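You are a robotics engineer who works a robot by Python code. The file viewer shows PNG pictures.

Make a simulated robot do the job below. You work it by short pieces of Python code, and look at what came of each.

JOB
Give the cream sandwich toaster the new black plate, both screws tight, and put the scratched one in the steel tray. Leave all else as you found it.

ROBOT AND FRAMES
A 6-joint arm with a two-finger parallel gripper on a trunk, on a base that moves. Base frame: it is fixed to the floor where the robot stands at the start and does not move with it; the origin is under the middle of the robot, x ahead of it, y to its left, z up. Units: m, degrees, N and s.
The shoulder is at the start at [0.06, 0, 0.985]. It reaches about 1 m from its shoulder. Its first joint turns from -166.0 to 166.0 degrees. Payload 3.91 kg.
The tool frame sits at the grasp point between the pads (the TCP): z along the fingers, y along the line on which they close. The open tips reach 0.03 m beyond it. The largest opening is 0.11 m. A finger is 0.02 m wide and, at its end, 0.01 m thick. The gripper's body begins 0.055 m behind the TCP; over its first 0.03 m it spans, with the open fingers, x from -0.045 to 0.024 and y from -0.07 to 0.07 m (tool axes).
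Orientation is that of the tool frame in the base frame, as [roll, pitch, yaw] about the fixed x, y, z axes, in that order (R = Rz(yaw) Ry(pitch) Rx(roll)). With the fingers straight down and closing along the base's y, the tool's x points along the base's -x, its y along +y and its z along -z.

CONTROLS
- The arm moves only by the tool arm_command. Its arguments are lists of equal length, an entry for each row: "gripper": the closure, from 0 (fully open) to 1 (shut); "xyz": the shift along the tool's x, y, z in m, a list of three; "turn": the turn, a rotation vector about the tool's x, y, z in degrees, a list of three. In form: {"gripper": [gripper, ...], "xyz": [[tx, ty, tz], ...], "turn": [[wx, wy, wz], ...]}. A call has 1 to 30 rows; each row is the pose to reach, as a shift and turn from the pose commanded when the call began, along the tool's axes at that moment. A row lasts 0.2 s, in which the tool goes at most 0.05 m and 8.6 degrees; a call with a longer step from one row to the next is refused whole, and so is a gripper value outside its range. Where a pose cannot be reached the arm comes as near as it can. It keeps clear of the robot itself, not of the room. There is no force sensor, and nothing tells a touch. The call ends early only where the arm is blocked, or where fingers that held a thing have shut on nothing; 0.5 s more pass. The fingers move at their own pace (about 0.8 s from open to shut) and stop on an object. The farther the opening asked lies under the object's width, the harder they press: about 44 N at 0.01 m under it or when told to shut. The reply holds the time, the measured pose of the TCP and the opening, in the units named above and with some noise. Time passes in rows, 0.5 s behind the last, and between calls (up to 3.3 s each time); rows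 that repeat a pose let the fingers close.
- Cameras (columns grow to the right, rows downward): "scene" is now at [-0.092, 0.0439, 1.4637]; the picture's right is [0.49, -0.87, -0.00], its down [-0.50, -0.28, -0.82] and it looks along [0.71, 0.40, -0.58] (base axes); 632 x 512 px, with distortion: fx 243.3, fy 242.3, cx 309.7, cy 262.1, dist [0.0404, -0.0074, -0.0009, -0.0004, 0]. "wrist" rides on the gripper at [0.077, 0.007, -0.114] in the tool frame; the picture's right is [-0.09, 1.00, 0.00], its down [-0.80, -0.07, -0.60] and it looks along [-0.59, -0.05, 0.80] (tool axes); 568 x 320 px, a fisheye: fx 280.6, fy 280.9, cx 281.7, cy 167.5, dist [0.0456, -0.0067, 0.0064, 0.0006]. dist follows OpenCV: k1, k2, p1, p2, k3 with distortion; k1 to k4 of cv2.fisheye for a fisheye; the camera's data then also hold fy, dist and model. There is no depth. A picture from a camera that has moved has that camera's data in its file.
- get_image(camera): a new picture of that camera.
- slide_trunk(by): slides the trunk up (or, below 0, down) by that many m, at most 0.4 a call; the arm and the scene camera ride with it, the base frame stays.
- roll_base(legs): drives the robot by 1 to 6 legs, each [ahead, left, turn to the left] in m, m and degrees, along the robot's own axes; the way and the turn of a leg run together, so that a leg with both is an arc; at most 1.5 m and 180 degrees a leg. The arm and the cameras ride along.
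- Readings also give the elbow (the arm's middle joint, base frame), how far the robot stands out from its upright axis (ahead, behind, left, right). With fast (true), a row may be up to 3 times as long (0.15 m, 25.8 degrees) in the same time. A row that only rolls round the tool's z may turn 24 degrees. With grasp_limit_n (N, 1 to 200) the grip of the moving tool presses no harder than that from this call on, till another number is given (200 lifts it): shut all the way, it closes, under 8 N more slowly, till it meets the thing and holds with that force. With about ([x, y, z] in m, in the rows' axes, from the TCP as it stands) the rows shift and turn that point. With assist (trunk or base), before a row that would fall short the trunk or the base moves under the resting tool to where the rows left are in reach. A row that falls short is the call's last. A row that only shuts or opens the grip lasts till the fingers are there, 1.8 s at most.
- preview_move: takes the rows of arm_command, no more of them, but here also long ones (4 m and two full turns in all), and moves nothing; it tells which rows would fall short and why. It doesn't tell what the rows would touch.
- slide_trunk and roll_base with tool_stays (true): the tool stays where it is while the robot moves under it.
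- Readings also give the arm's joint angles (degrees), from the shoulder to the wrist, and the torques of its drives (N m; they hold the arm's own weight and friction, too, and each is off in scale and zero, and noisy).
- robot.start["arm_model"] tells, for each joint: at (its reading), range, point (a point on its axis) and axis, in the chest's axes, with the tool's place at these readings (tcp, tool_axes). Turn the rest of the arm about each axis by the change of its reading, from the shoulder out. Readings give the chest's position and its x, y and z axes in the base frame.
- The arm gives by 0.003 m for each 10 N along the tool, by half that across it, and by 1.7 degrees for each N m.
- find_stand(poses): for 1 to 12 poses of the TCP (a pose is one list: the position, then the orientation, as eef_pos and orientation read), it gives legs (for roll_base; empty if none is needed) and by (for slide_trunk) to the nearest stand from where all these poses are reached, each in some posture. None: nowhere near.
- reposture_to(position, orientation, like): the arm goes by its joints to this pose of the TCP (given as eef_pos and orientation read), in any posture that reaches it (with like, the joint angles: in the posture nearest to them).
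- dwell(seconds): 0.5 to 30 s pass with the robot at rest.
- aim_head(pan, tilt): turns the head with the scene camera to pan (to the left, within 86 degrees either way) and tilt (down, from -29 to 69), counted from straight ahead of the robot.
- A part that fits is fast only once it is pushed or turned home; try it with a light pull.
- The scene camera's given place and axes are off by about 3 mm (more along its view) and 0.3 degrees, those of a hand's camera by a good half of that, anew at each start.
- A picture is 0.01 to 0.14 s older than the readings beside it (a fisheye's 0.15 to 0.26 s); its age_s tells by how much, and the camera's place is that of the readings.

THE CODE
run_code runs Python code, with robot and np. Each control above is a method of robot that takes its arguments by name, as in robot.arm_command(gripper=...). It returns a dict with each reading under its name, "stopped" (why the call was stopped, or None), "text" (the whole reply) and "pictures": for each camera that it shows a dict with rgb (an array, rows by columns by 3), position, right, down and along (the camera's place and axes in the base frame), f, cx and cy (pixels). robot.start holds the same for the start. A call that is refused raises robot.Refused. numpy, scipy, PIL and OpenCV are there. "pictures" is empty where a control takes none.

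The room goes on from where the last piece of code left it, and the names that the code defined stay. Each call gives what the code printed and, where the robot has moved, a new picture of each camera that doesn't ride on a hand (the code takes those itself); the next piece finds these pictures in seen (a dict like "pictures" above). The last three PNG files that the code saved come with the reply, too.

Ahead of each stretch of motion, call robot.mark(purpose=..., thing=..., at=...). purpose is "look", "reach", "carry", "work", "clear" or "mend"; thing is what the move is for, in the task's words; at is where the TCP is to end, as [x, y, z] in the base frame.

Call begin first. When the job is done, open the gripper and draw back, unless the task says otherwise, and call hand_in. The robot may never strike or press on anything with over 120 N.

Request:
begin()

```text
The code runs in /workdir/runs/start0.
time_s: 0.0
eef_pos: [0.5187, 0.0786, 0.987]
orientation: [-180.0, 0.0, 172.1]
finger_gap: 0.1102
joint angles: [-17.9, 27.4, 0.0, 87.4, 0.0, 65.2, 25.9]
joint torques: [-0.25, -25.68, 2.54, -6.21, -0.72, 0.07, -0.08]
elbow: [0.2053, 0.048, 1.3905]
trunk travel left (down, up): [-0.4, 0.14]
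robot x, y, heading: [-0.0019, 0.001, 0.1]
stands out: [0.565, 0.28, 0.28, 0.28]
chest position: [0.0013, 0.0001, 0.985]
chest axes: [[1.0, 0.0, -0.0009], [0.0, 1.0, -0.0004], [0.0009, 0.0004, 1.0]]
head pan, tilt: [29.5, 35.1]
at 0 s; pictures: scene
```

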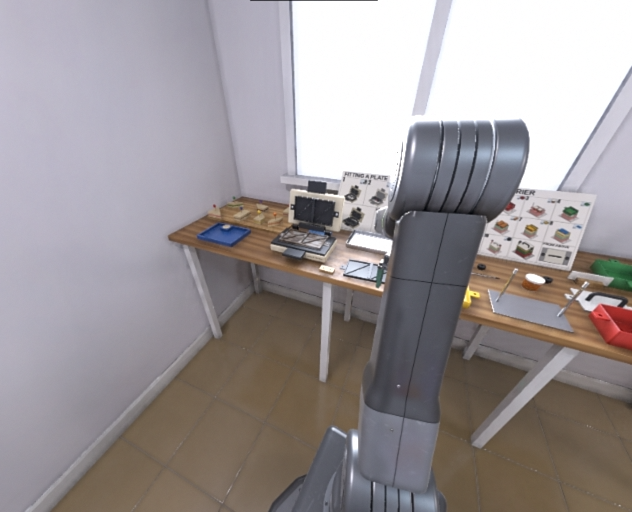

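```python
import numpy as np, cv2
from PIL import Image
print(robot.start.keys())
print(robot.start['arm_model'])
r=robot.get_image(camera='scene'); print(r.keys()); 
p=r['pictures']['scene']; print({k:v for k,v in p.items() if k!='rgb'})
S0=p
Image.fromarray(p['rgb'][150:330,160:440]).resize((1400,900),Image.BICUBIC).save('a.png')
r=robot.get_image(camera='wrist'); w=r['pictures']['wrist']; print({k:v for k,v in w.items() if k!='rgb'})
Image.fromarray(w['rgb']).resize((1136,640),Image.BICUBIC).save('b.png')
print(r['text'])
```

```text
dict_keys(['stopped', 'text', 'time_s', 'eef_pos', 'orientation', 'finger_gap', 'joint angles', 'joint torques', 'elbow', 'trunk travel left (down, up)', 'robot x, y, heading', 'stands out', 'chest position', 'chest axes', 'head pan, tilt', 'pictures', 'arm_model'])
{'at': [-17.85, 27.43, 0.0, 87.42, 0.0, 65.16, 25.85], 'range': [[-164.0, 164.0], [-84.0, 118.0], [0.0, 0.0], [2.0, 152.0], [-164.0, 164.0], [-115.0, 115.0], [-172.0, 172.0]], 'point': [[0.0593, -0.0003, -0.1798], [0.0591, -0.0004, 0.0002], [0.1155, 0.0178, 0.1147], [0.205, 0.0466, 0.405], [0.2846, 0.0722, 0.3113], [0.5161, 0.0784, 0.2087], [0.5162, 0.0784, 0.1387]], 'axis': [[0.0009, 0.0004, -1.0], [-0.3065, 0.9519, 0.0001], [0.0, 0.0, 0.0], [-0.3065, 0.9519, 0.0001], [0.8642, 0.2783, -0.4192], [-0.3066, 0.9518, 0.0], [0.0008, 0.0003, -1.0]], 'slides': [False, False, False, False, False, False, False], 'tcp': [0.5163, 0.0785, 0.0037], 'tool_axes': [[-0.9903, 0.1392, -0.0008], [0.1392, 0.9903, 0.0004], [0.0008, 0.0003, -1.0]]}
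dict_keys(['stopped', 'text', 'taken', 'pictures'])
{'position': array([-0.092 ,  0.0439,  1.4637]), 'right': array([ 4.919e-01, -8.707e-01, -1.000e-04]), 'down': array([-0.5009, -0.2829, -0.818 ]), 'along': array([ 0.7121,  0.4024, -0.5753]), 'f': 243.3, 'cx': 309.7, 'cy': 262.1, 'fy': 242.3, 'dist': array([ 0.0404, -0.0074, -0.0009, -0.0004,  0.    ]), 'model': 'radial', 'age_s': 0.041}
{'position': array([0.4416, 0.0954, 1.1016]), 'right': array([ 2.261e-01,  9.741e-01, -2.000e-04]), 'down': array([ 0.7844, -0.182 ,  0.5929]), 'along': array([ 0.5775, -0.1342, -0.8052]), 'f': 280.6, 'cx': 281.7, 'cy': 167.5, 'fy': 280.9, 'dist': array([ 0.0456, -0.0067,  0.0064,  0.0006]), 'model': 'fisheye', 'age_s': 0.215}
taken
at 0 s; pictures: a.png, b.png
```

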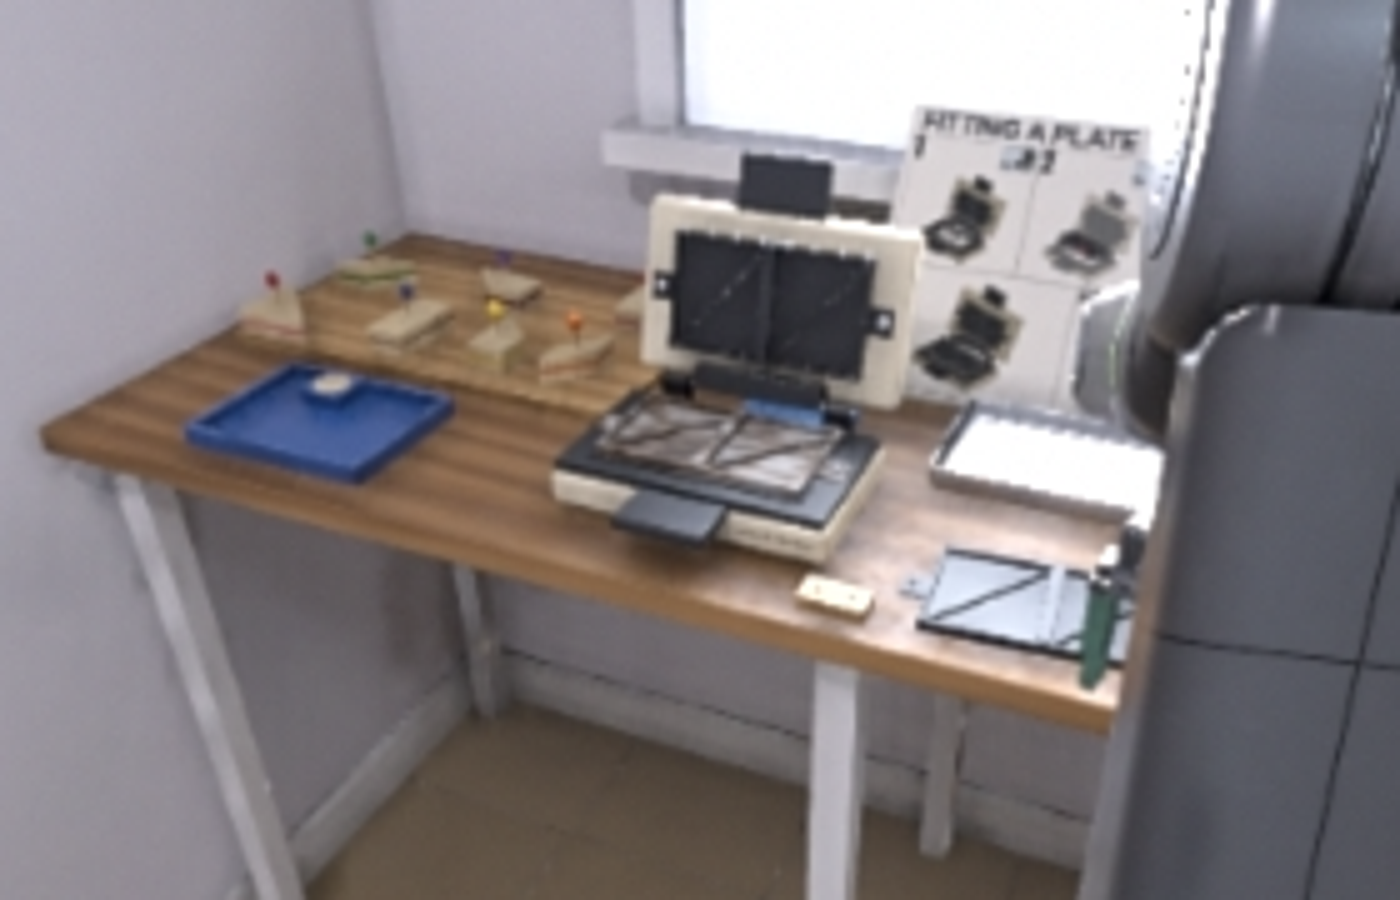

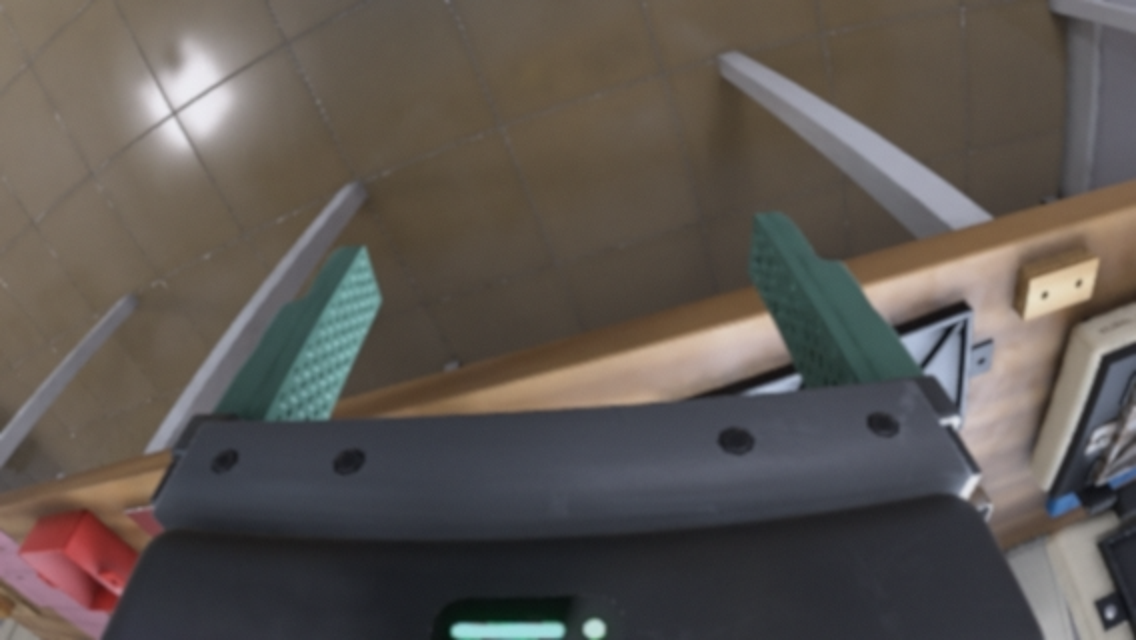

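```python
from scipy.spatial.transform import Rotation as Rot
def Kof(p): return np.array([[p['f'],0,p['cx']],[0,p['fy'],p['cy']],[0,0,1.]])
def Rof(p):
    M=np.array([p['right'],p['down'],p['along']]).T
    u,s,vt=np.linalg.svd(M); return u@vt
def ray(p,uv):
    uv=np.array(uv,float).reshape(-1,1,2)
    if p['model']=='fisheye': n=cv2.fisheye.undistortPoints(uv,Kof(p),np.array(p['dist'],float))
    else: n=cv2.undistortPoints(uv,Kof(p),np.array(p['dist'],float))
    n=n.reshape(-1,2); d=np.c_[n,np.ones(len(n))]@Rof(p).T
    d/=np.linalg.norm(d,axis=1)[:,None]
    return d[0] if len(d)==1 else d
def proj(p,X):
    X=np.array(X,float).reshape(-1,3); c=(X-p['position'])@Rof(p)
    if p['model']=='fisheye': uv,_=cv2.fisheye.projectPoints(c.reshape(-1,1,3),np.zeros(3),np.zeros(3),Kof(p),np.array(p['dist'],float))
    else: uv,_=cv2.projectPoints(c,np.zeros(3),np.zeros(3),Kof(p),np.array(p['dist'],float))
    uv=uv.reshape(-1,2); return uv[0] if len(uv)==1 else uv
def onz(p,uv,z):
    d=ray(p,uv); o=p['position']
    if d.ndim==1: return o+d*(z-o[2])/d[2]
    return o+d*((z-o[2])/d[:,2])[:,None]
def tri(obs):
    A=np.zeros((3,3));b=np.zeros(3)
    for p,uv in obs:
        d=ray(p,uv);M=np.eye(3)-np.outer(d,d);A+=M;b+=M@p['position']
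    X=np.linalg.solve(A,b); return X,[np.round(proj(p,X)-uv,1) for p,uv in obs]
def grab(cam,n=1):
    ps=[robot.get_image(camera=cam)['pictures'][cam] for i in range(n)]
    p=dict(ps[-1]); p['rgb']=np.mean([q['rgb'].astype(float) for q in ps],0).round().astype(np.uint8)
    for k in ['position','right','down','along']: p[k]=np.mean([q[k] for q in ps],0)
    return p
from PIL import ImageDraw
def crop(p,box,s,name,grid=10,gamma=1.0,marks=None):
    x0,y0,x1,y1=box
    a=p['rgb'][y0:y1,x0:x1].astype(float)/255
    im=Image.fromarray((a**gamma*255).astype(np.uint8)).resize(((x1-x0)*s,(y1-y0)*s),Image.BICUBIC)
    d=ImageDraw.Draw(im)
    if grid:
        for x in range((x0//grid+1)*grid,x1,grid):
            X=(x-x0+.5)*s; d.line([(X,0),(X,7)],fill=(255,0,0)); d.text((X-8,8),str(x),fill=(255,0,0))
        for y in range((y0//grid+1)*grid,y1,grid):
            Y=(y-y0+.5)*s; d.line([(0,Y),(7,Y)],fill=(255,0,0)); d.text((9,Y-5),str(y),fill=(255,0,0))
    if marks is not None:
        for u,v in np.array(marks).reshape(-1,2):
            X=(u-x0+.5)*s;Y=(v-y0+.5)*s; d.line([(X-5,Y),(X+5,Y)],fill=(255,0,255)); d.line([(X,Y-5),(X,Y+5)],fill=(255,0,255))
    im.save(name)
np.set_printoptions(precision=4,suppress=True)
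S0=grab('scene',6); W0=grab('wrist',4)
print(tri([(S0,(160+836/5-.5,150+592/5-.5)),(W0,(1061/2-.25,289/2-.25))]))
crop(S0,(330,165,400,240),12,'a.png')
crop(S0,(260,175,400,295),9,'b.png')
crop(S0,(440,170,632,370),6,'c.png')
```

```text
(array([0.6578, 0.3855, 0.8546]), [array([0. , 0.4]), array([0.6, 0.9])])
at 0 s; pictures: a.png, b.png, c.png
```

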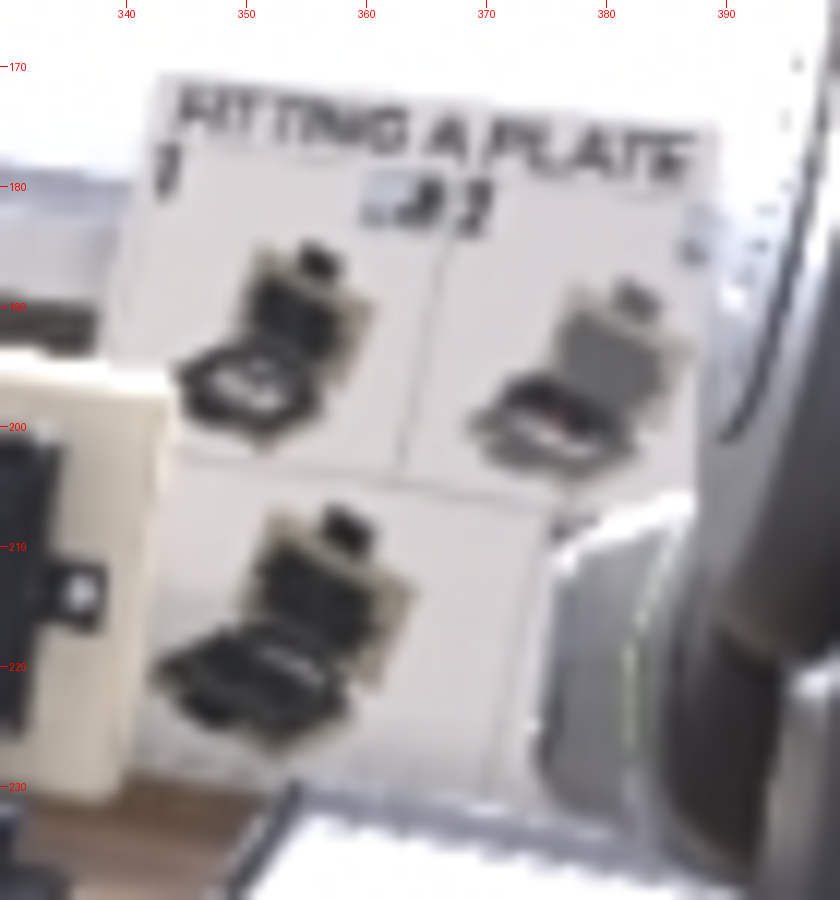

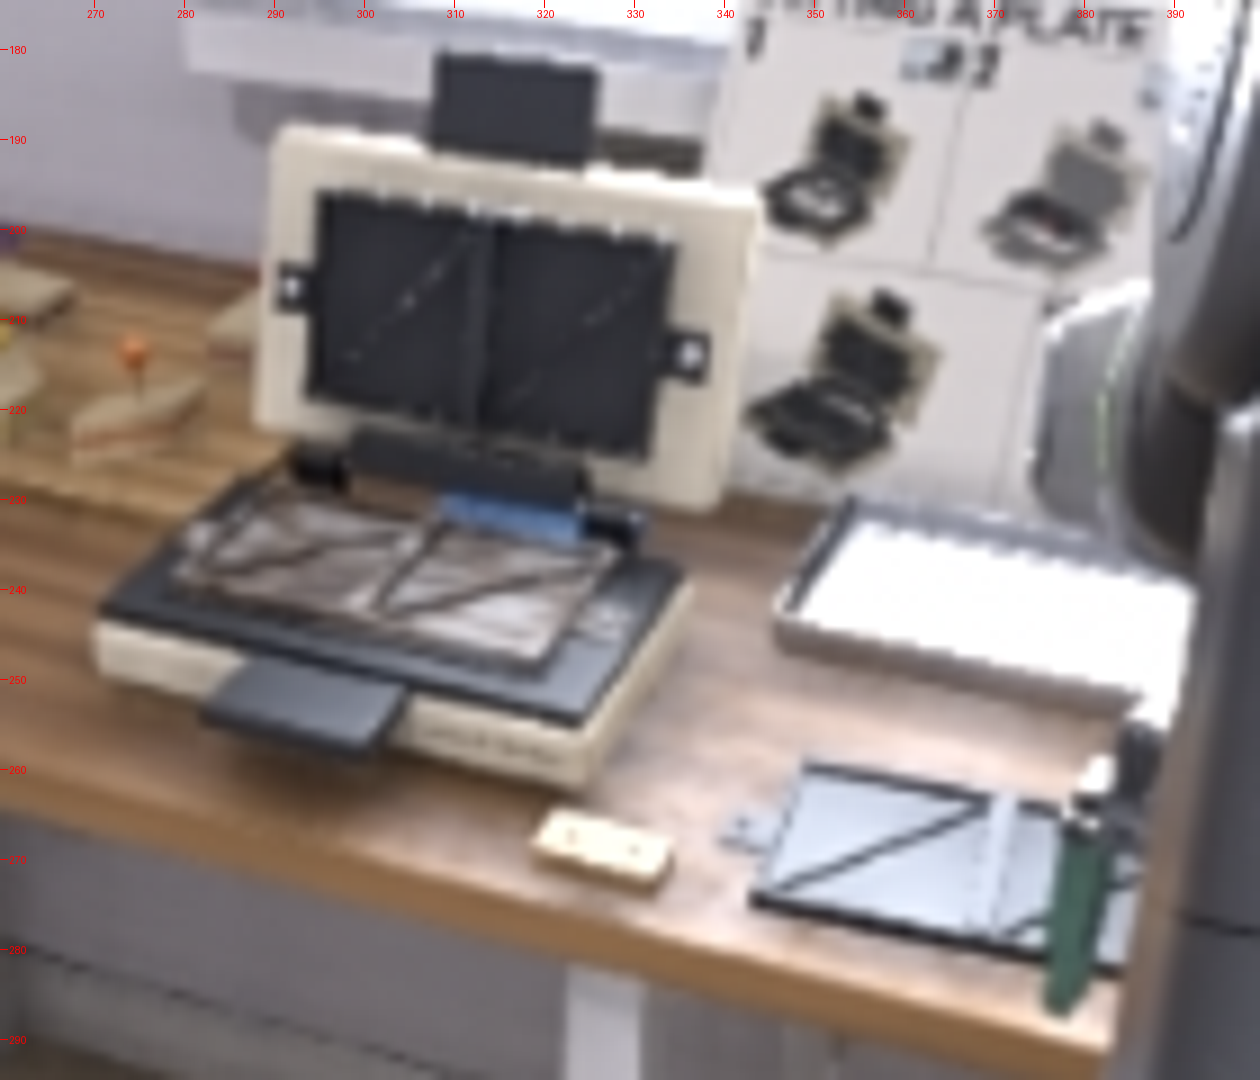

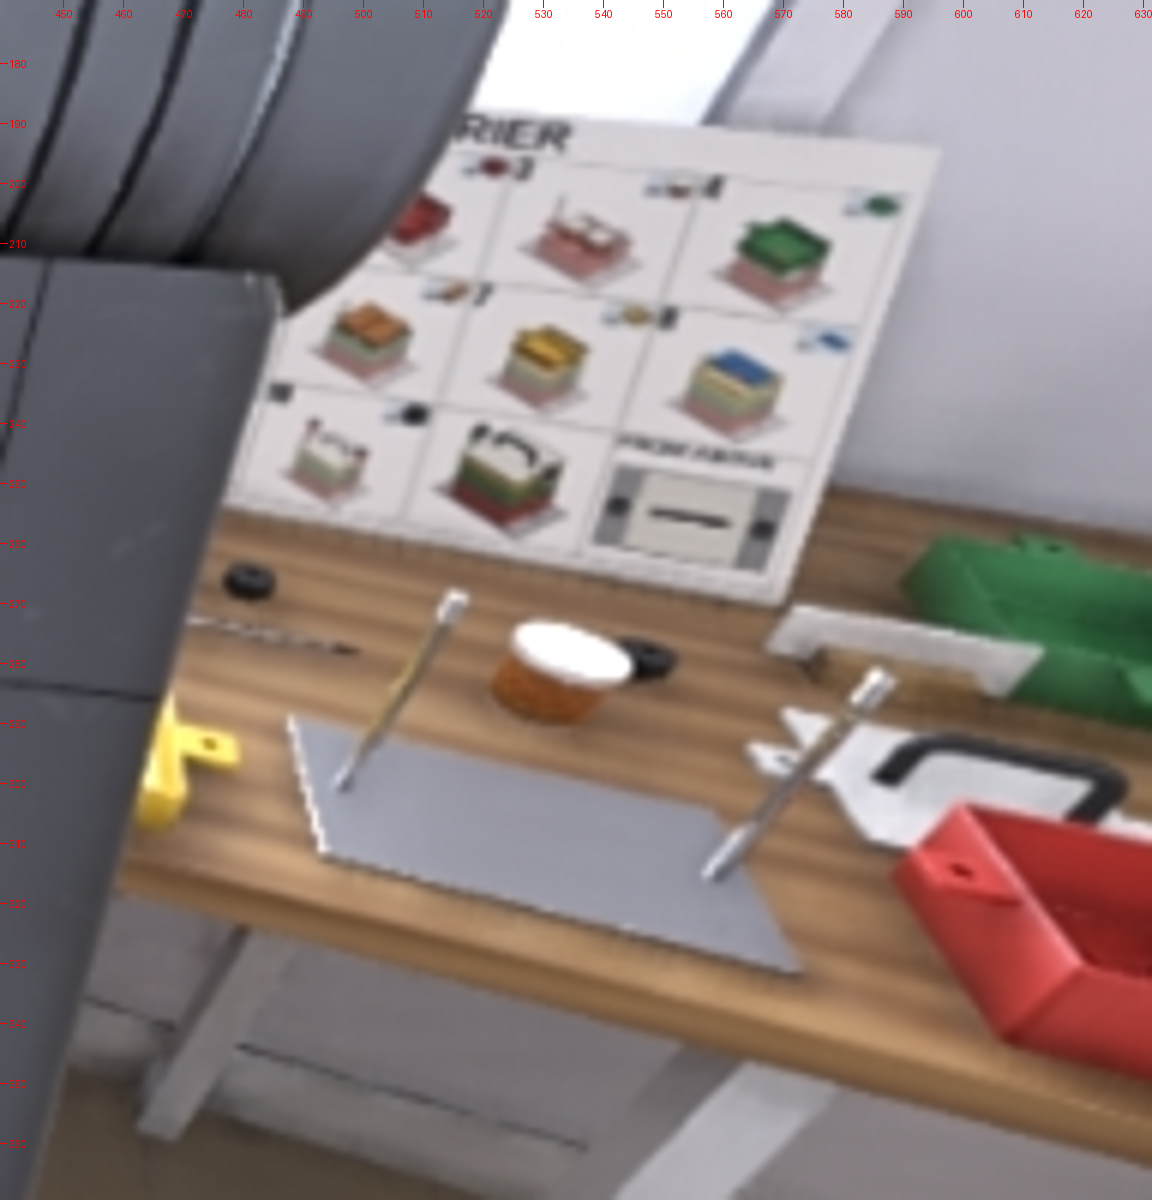

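```python
for n,uv,z in [('edgeL',(169,236),.84),('edge',(260,262),.84),('edge2',(382,289),.84),('edgeR',(462,311),.84),('edgeR2',(631,358),.84),
 ('toaster FL',(270,242),.89),('toaster FR',(324,255),.89),('toaster BR',(336,238),.89),('screwR',(326,243),.895),('screwL',(282,234),.895),
 ('plate FL',(343,273),.85),('plate BL',(349,259),.85),('tray FL',(346,242),.86),('tray BL',(354,229.5),.86),('leg',(323,381),0),('legL',(218,338),0),('legR',(477,445),0),('wall',(60,495),0),('wall',(250,295),0)]:
    print(n,onz(S0,uv,z))
crop(W0,(430,90,568,320),5,'a.png')
```

```text
edgeL [0.5267 1.2301 0.84  ]
edge [0.5719 0.6731 0.84  ]
edge2 [0.6595 0.15   0.84  ]
edgeR [ 0.6817 -0.1176  0.84  ]
edgeR2 [ 0.7126 -0.5225  0.84  ]
toaster FL [0.6693 0.6855 0.89  ]
toaster FR [0.6944 0.418  0.89  ]
toaster BR [0.8545 0.4346 0.89  ]
screwR [0.7814 0.4518 0.895 ]
screwL [0.7532 0.676  0.895 ]
plate FL [0.6669 0.3152 0.85  ]
plate BL [0.7749 0.3324 0.85  ]
tray FL [0.8916 0.3961 0.86  ]
tray BL [1.0346 0.4098 0.86  ]
leg [ 0.6522  0.3707 -0.    ]
legL [0.5659 1.1728 0.    ]
legR [ 0.7465 -0.4372  0.    ]
wall [-0.3452  1.1412 -0.    ]
wall [1.0259 1.2751 0.    ]
at 0 s; pictures: a.png
```

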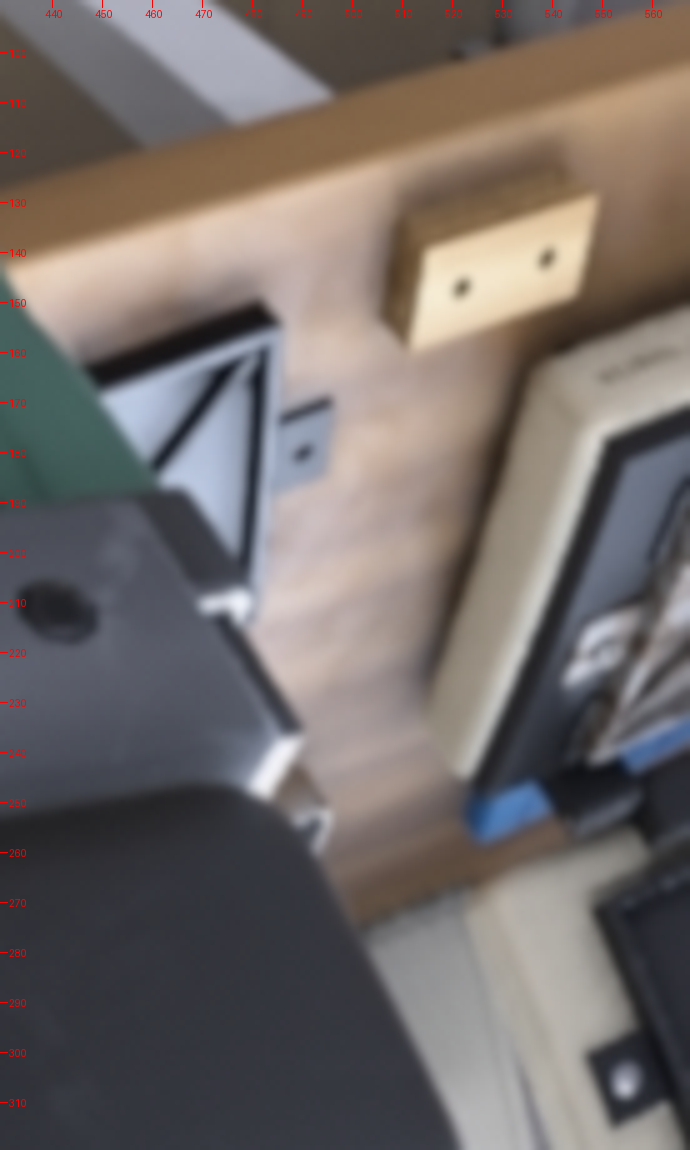

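```python
print(tri([(S0,(324,255)),(W0,(551,177))]))
print(tri([(S0,(326,243)),(W0,(549,219))]))
print(tri([(S0,(336,214)),(W0,(555,305))]))
print(tri([(S0,(342.2,266.5)),(W0,(490,180))]))
def leg_end(leg):
    a,l,t=leg; th=np.radians(t)
    if abs(th)<1e-6: return a,l
    return (a*np.sin(th)-l*(1-np.cos(th)))/th,(a*(1-np.cos(th))+l*np.sin(th))/th
print(leg_end([0.23,0.33,6]))
```

```text
(array([0.7023, 0.422 , 0.8821]), [array([-0.1,  0.4]), array([0.5, 1.2])])
(array([0.7914, 0.4564, 0.8889]), [array([ 0. , -0.1]), array([-0. , -0.2])])
(array([0.8978, 0.4594, 0.993 ]), [array([ 0.4, -0.4]), array([ 0.4, -1.5])])
(array([0.7214, 0.3412, 0.8384]), [array([-0. ,  0.2]), array([0.2, 0.4])])
(np.float64(0.21231688326318843), np.float64(0.3414289586789759))
at 0 s; pictures: none, as the robot has not moved
```

```python
robot.mark(purpose='reach',thing="the sandwich toaster's right screw",at=[0.72,0.47,0.987])
r=robot.roll_base(legs=[[0.23,0.33,6]]); print(r['text'])
S1=grab('scene',6); W1=grab('wrist',4)
crop(W1,(0,0,568,320),2,'a.png',grid=50)
crop(S1,(200,100,632,420),3,'b.png',grid=50)
```

```text
time_s: 2.6
eef_pos: [0.717, 0.4769, 0.987]
orientation: [-179.9, -0.1, 178.0]
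finger_gap: 0.1102
joint angles: [-17.8, 27.3, 0.0, 87.4, 0.0, 65.3, 25.9]
joint torques: [-0.52, -23.67, 2.16, -6.11, -0.83, 0.0, -0.08]
elbow: [0.4102, 0.4137, 1.3892]
trunk travel left (down, up): [-0.4, 0.14]
robot x, y, heading: [0.2147, 0.3414, 5.8]
stands out: [0.564, 0.28, 0.28, 0.28]
chest position: [0.2107, 0.3461, 0.985]
chest axes: [[0.9944, 0.1055, -0.0006], [-0.1055, 0.9944, 0.0], [0.0006, 0.0001, 1.0]]
head pan, tilt: [29.5, 35.1]
at 3 s; pictures: scene, a.png, b.png
```

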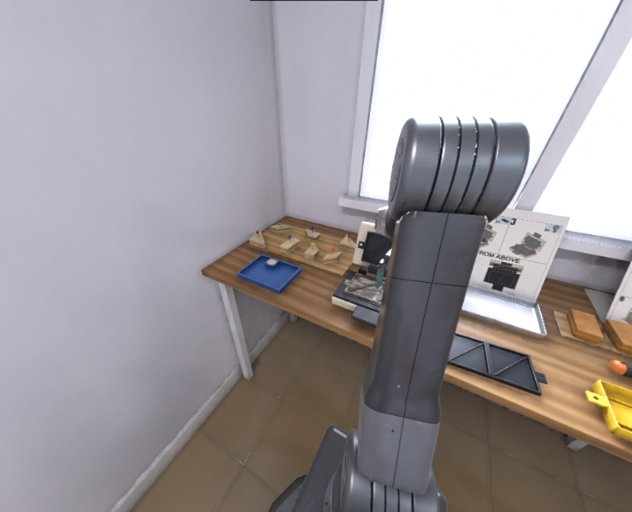

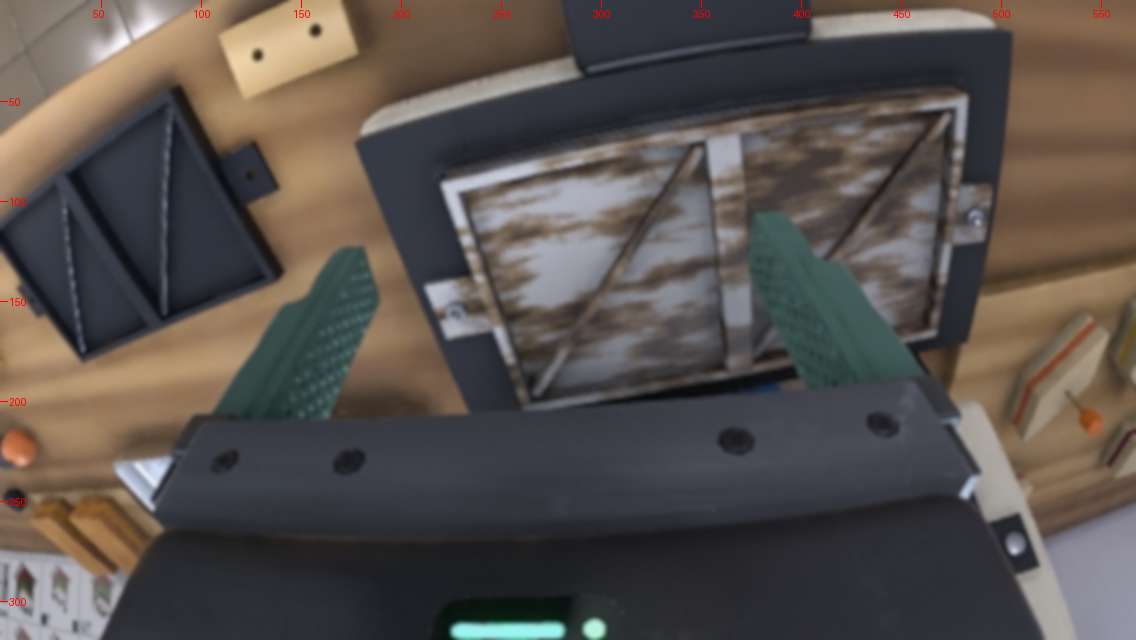

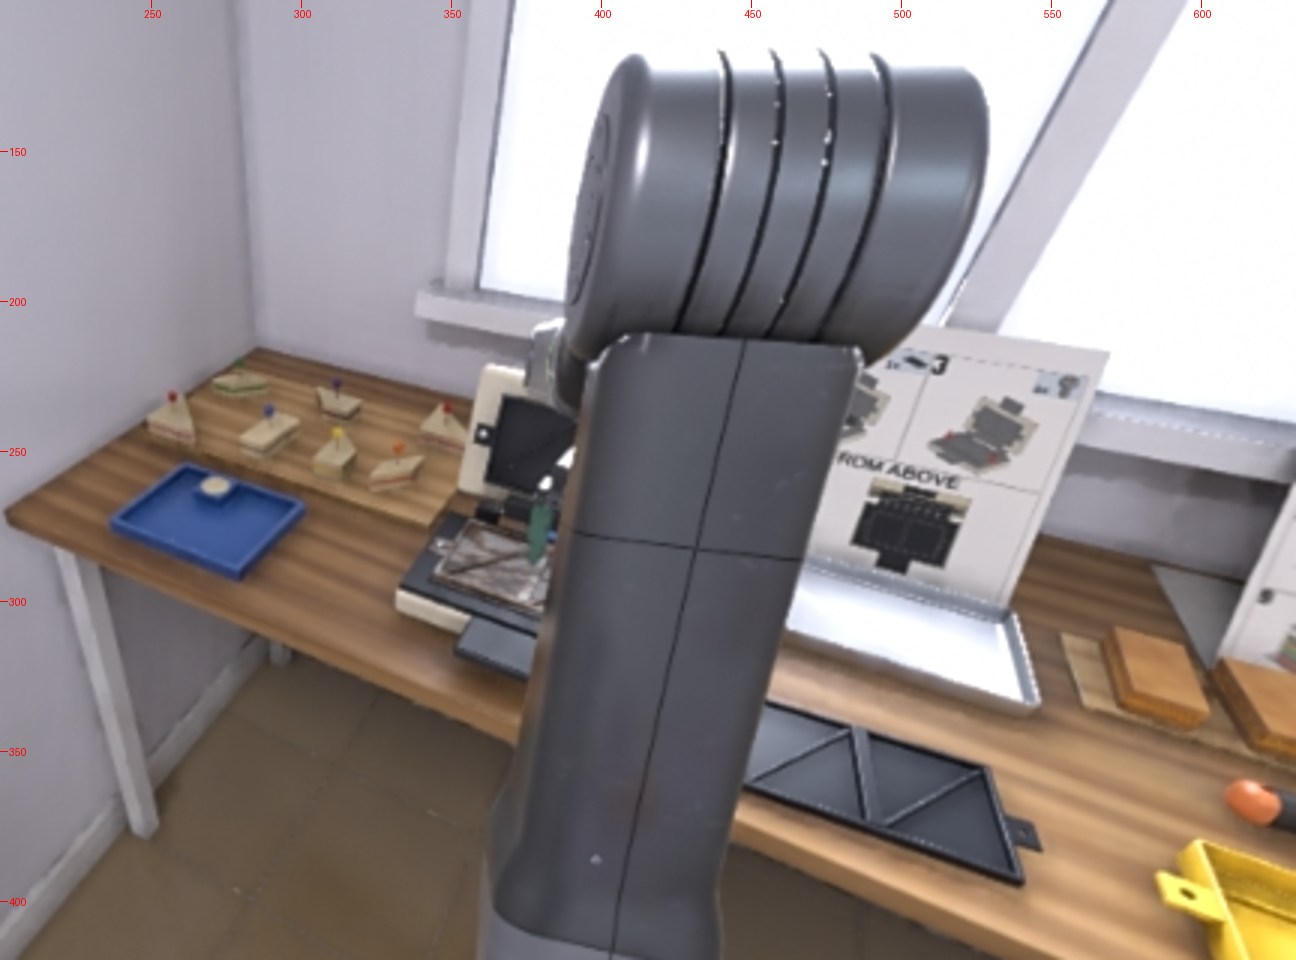

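```python
W1=grab('wrist',12)
crop(W1,(205,132,255,178),18,'a.png',grid=5)
crop(W1,(465,85,505,128),18,'b.png',grid=5)
S1=grab('scene',10)
crop(S1,(465,200,580,310),9,'c.png')
```

```text
at 3 s; pictures: a.png, b.png, c.png
```

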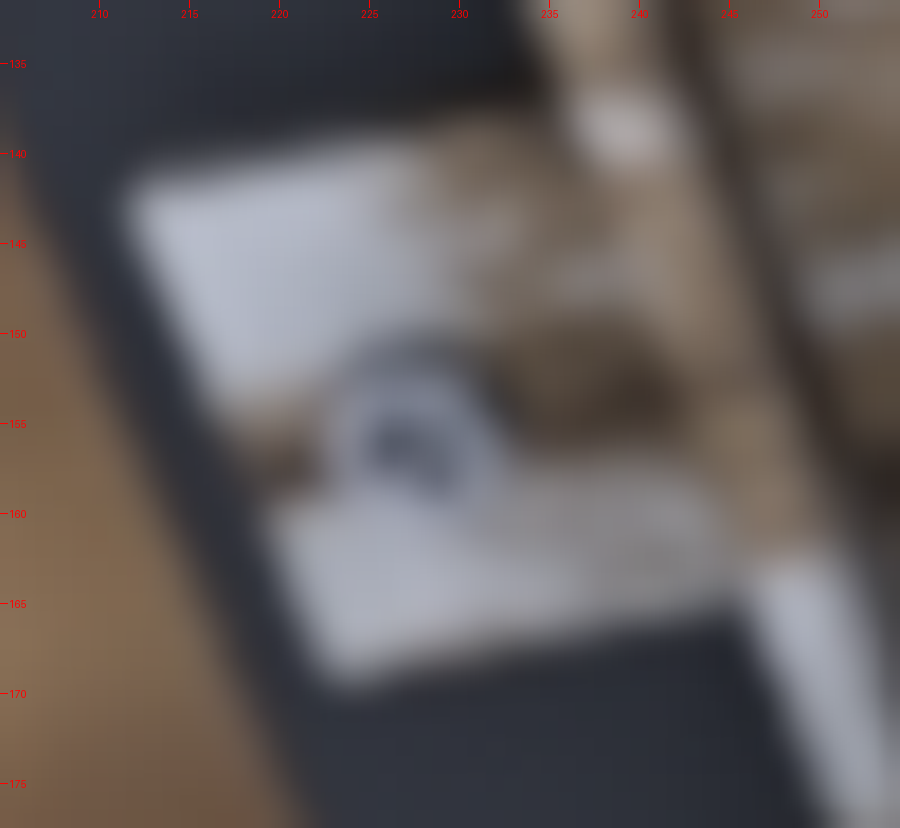

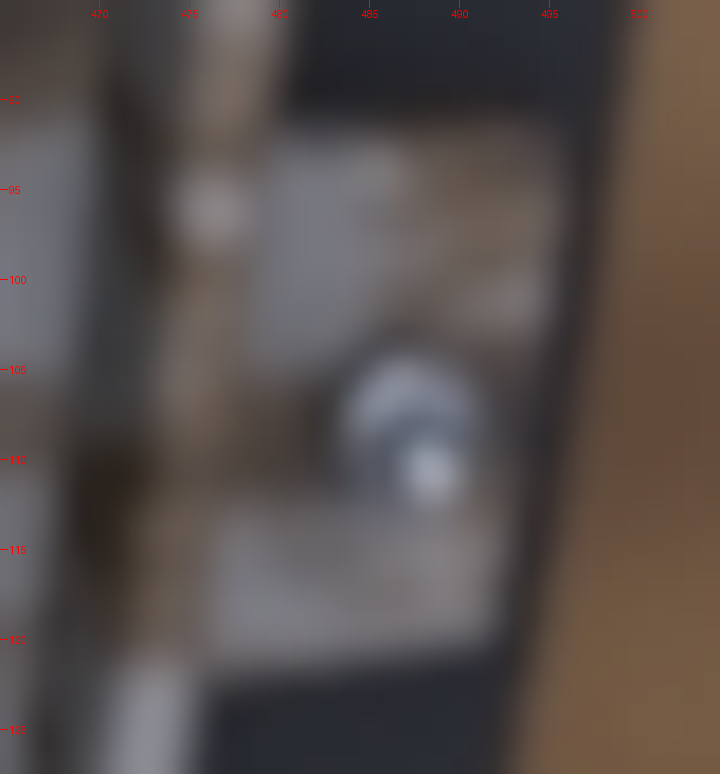

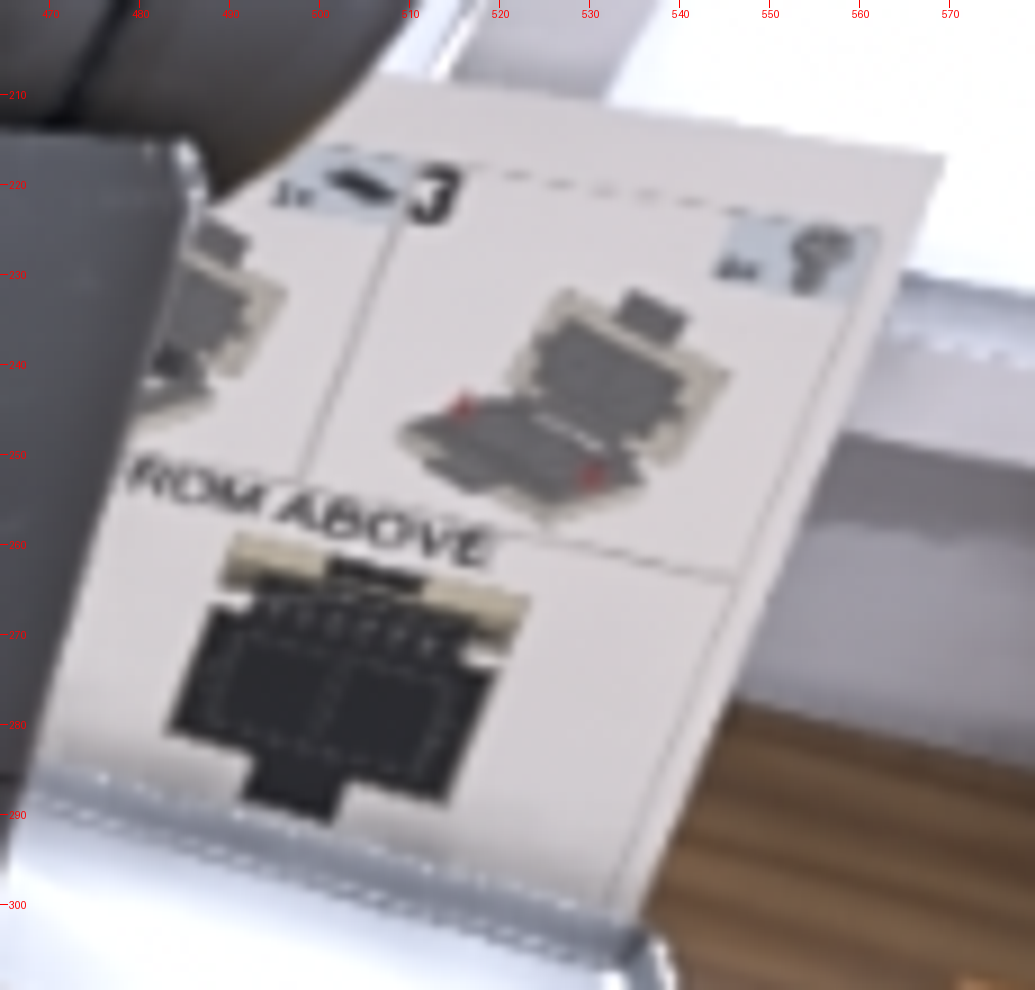

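```python
robot.mark(purpose='look',thing="the screwdriver",at=[0.717,0.477,0.987])
r=robot.aim_head(pan=-25,tilt=42); print(r['text'])
S2=grab('scene',10); print(S2['position'])
crop(S2,(200,130,480,350),5,'a.png',grid=20)
```

```text
time_s: 4.2
eef_pos: [0.7178, 0.479, 0.988]
orientation: [-180.0, -0.1, 178.1]
finger_gap: 0.1102
joint angles: [-17.8, 27.4, 0.0, 87.4, 0.0, 65.3, 25.8]
joint torques: [-0.1, -25.38, 1.94, -5.88, -0.85, 0.09, -0.09]
elbow: [0.4102, 0.4137, 1.3892]
trunk travel left (down, up): [-0.4, 0.14]
robot x, y, heading: [0.2147, 0.3415, 5.8]
stands out: [0.565, 0.28, 0.28, 0.28]
chest position: [0.2111, 0.3465, 0.9849]
chest axes: [[0.9944, 0.1055, -0.0009], [-0.1055, 0.9944, -0.0004], [0.0009, 0.0005, 1.0]]
head pan, tilt: [-24.9, 42.0]
[0.1216 0.3013 1.4533]
at 4 s; pictures: scene, a.png
```

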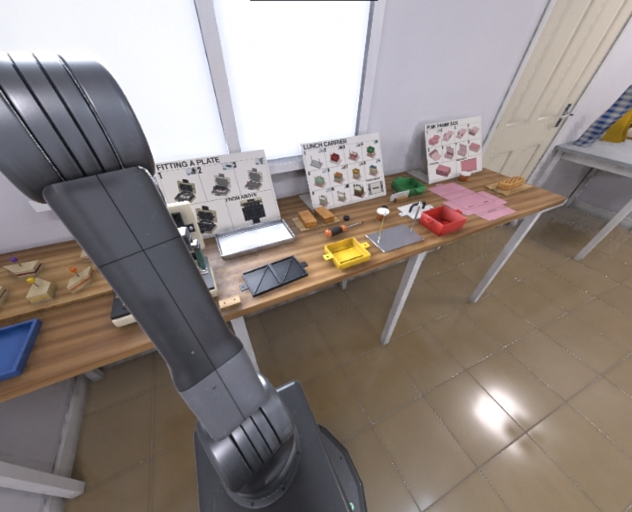

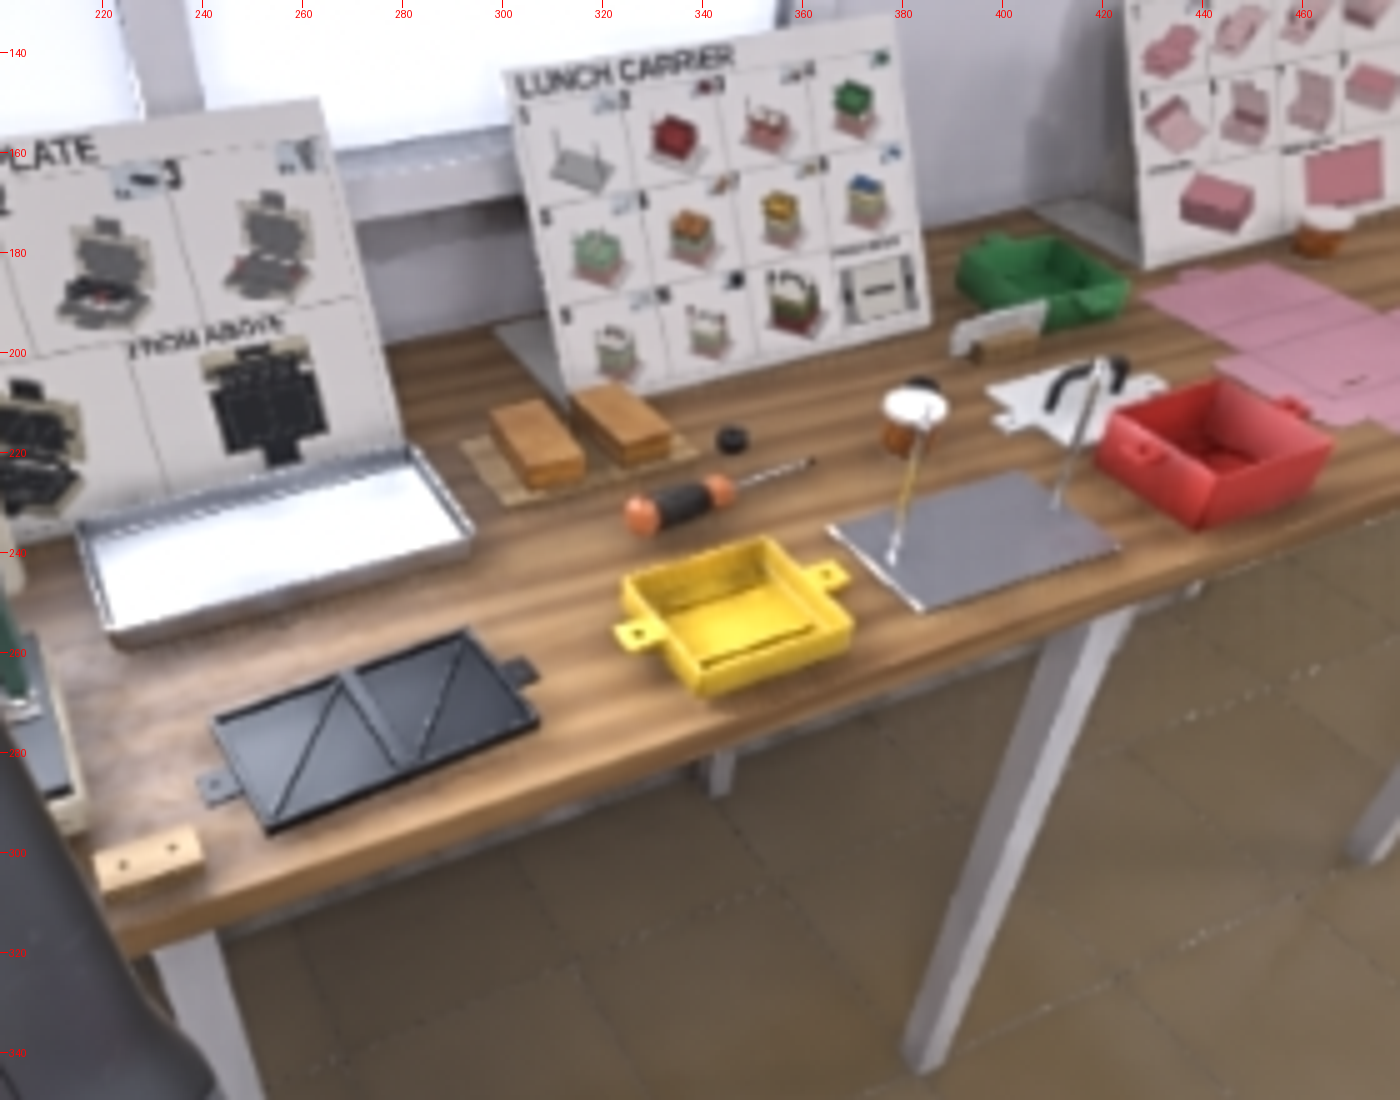

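```python
crop(S2,(150,145,285,240),10,'a.png',grid=10)
crop(S2,(315,208,375,248),22,'b.png',grid=5)
crop(S0,(462,258,510,290),22,'c.png',grid=5)
print('screwR',tri([(S0,(326,243)),(W0,(549,219)),(W1,(227.5,156.6))]))
print('screwL',tri([(S1,(346.3,281.5)),(W1,(487.5,108.8))]))
print('holeR',tri([(W0,(522,147)),(W1,(129,27)),(S2,(234,299))]))
print('holeL',tri([(W0,(539,141)),(W1,(157.6,15)),(S2,(224.2,302.3))]))
print('lugL',tri([(W0,(490,180)),(W1,(125,87)),(S2,(243,286.3))]))
```

```text
screwR (array([0.7606, 0.4308, 0.9102]), [array([2.3, 0.3]), array([3.8, 0. ]), array([ 6.1, -4.2])])
screwL (array([0.7486, 0.6681, 0.8946]), [array([0.1, 0.2]), array([0.8, 0.6])])
holeR (array([0.647 , 0.3582, 0.8699]), [array([3.1, 1.1]), array([ 4.8, -1. ]), array([ 2.3, -0.2])])
holeL (array([0.6436, 0.3873, 0.8699]), [array([2.6, 1.2]), array([ 5.2, -1.4]), array([ 2.3, -0.2])])
lugL (array([0.7018, 0.3269, 0.859 ]), [array([2.7, 1. ]), array([ 3.6, -0.9]), array([ 1.9, -0.1])])
at 4 s; pictures: a.png, b.png, c.png
```

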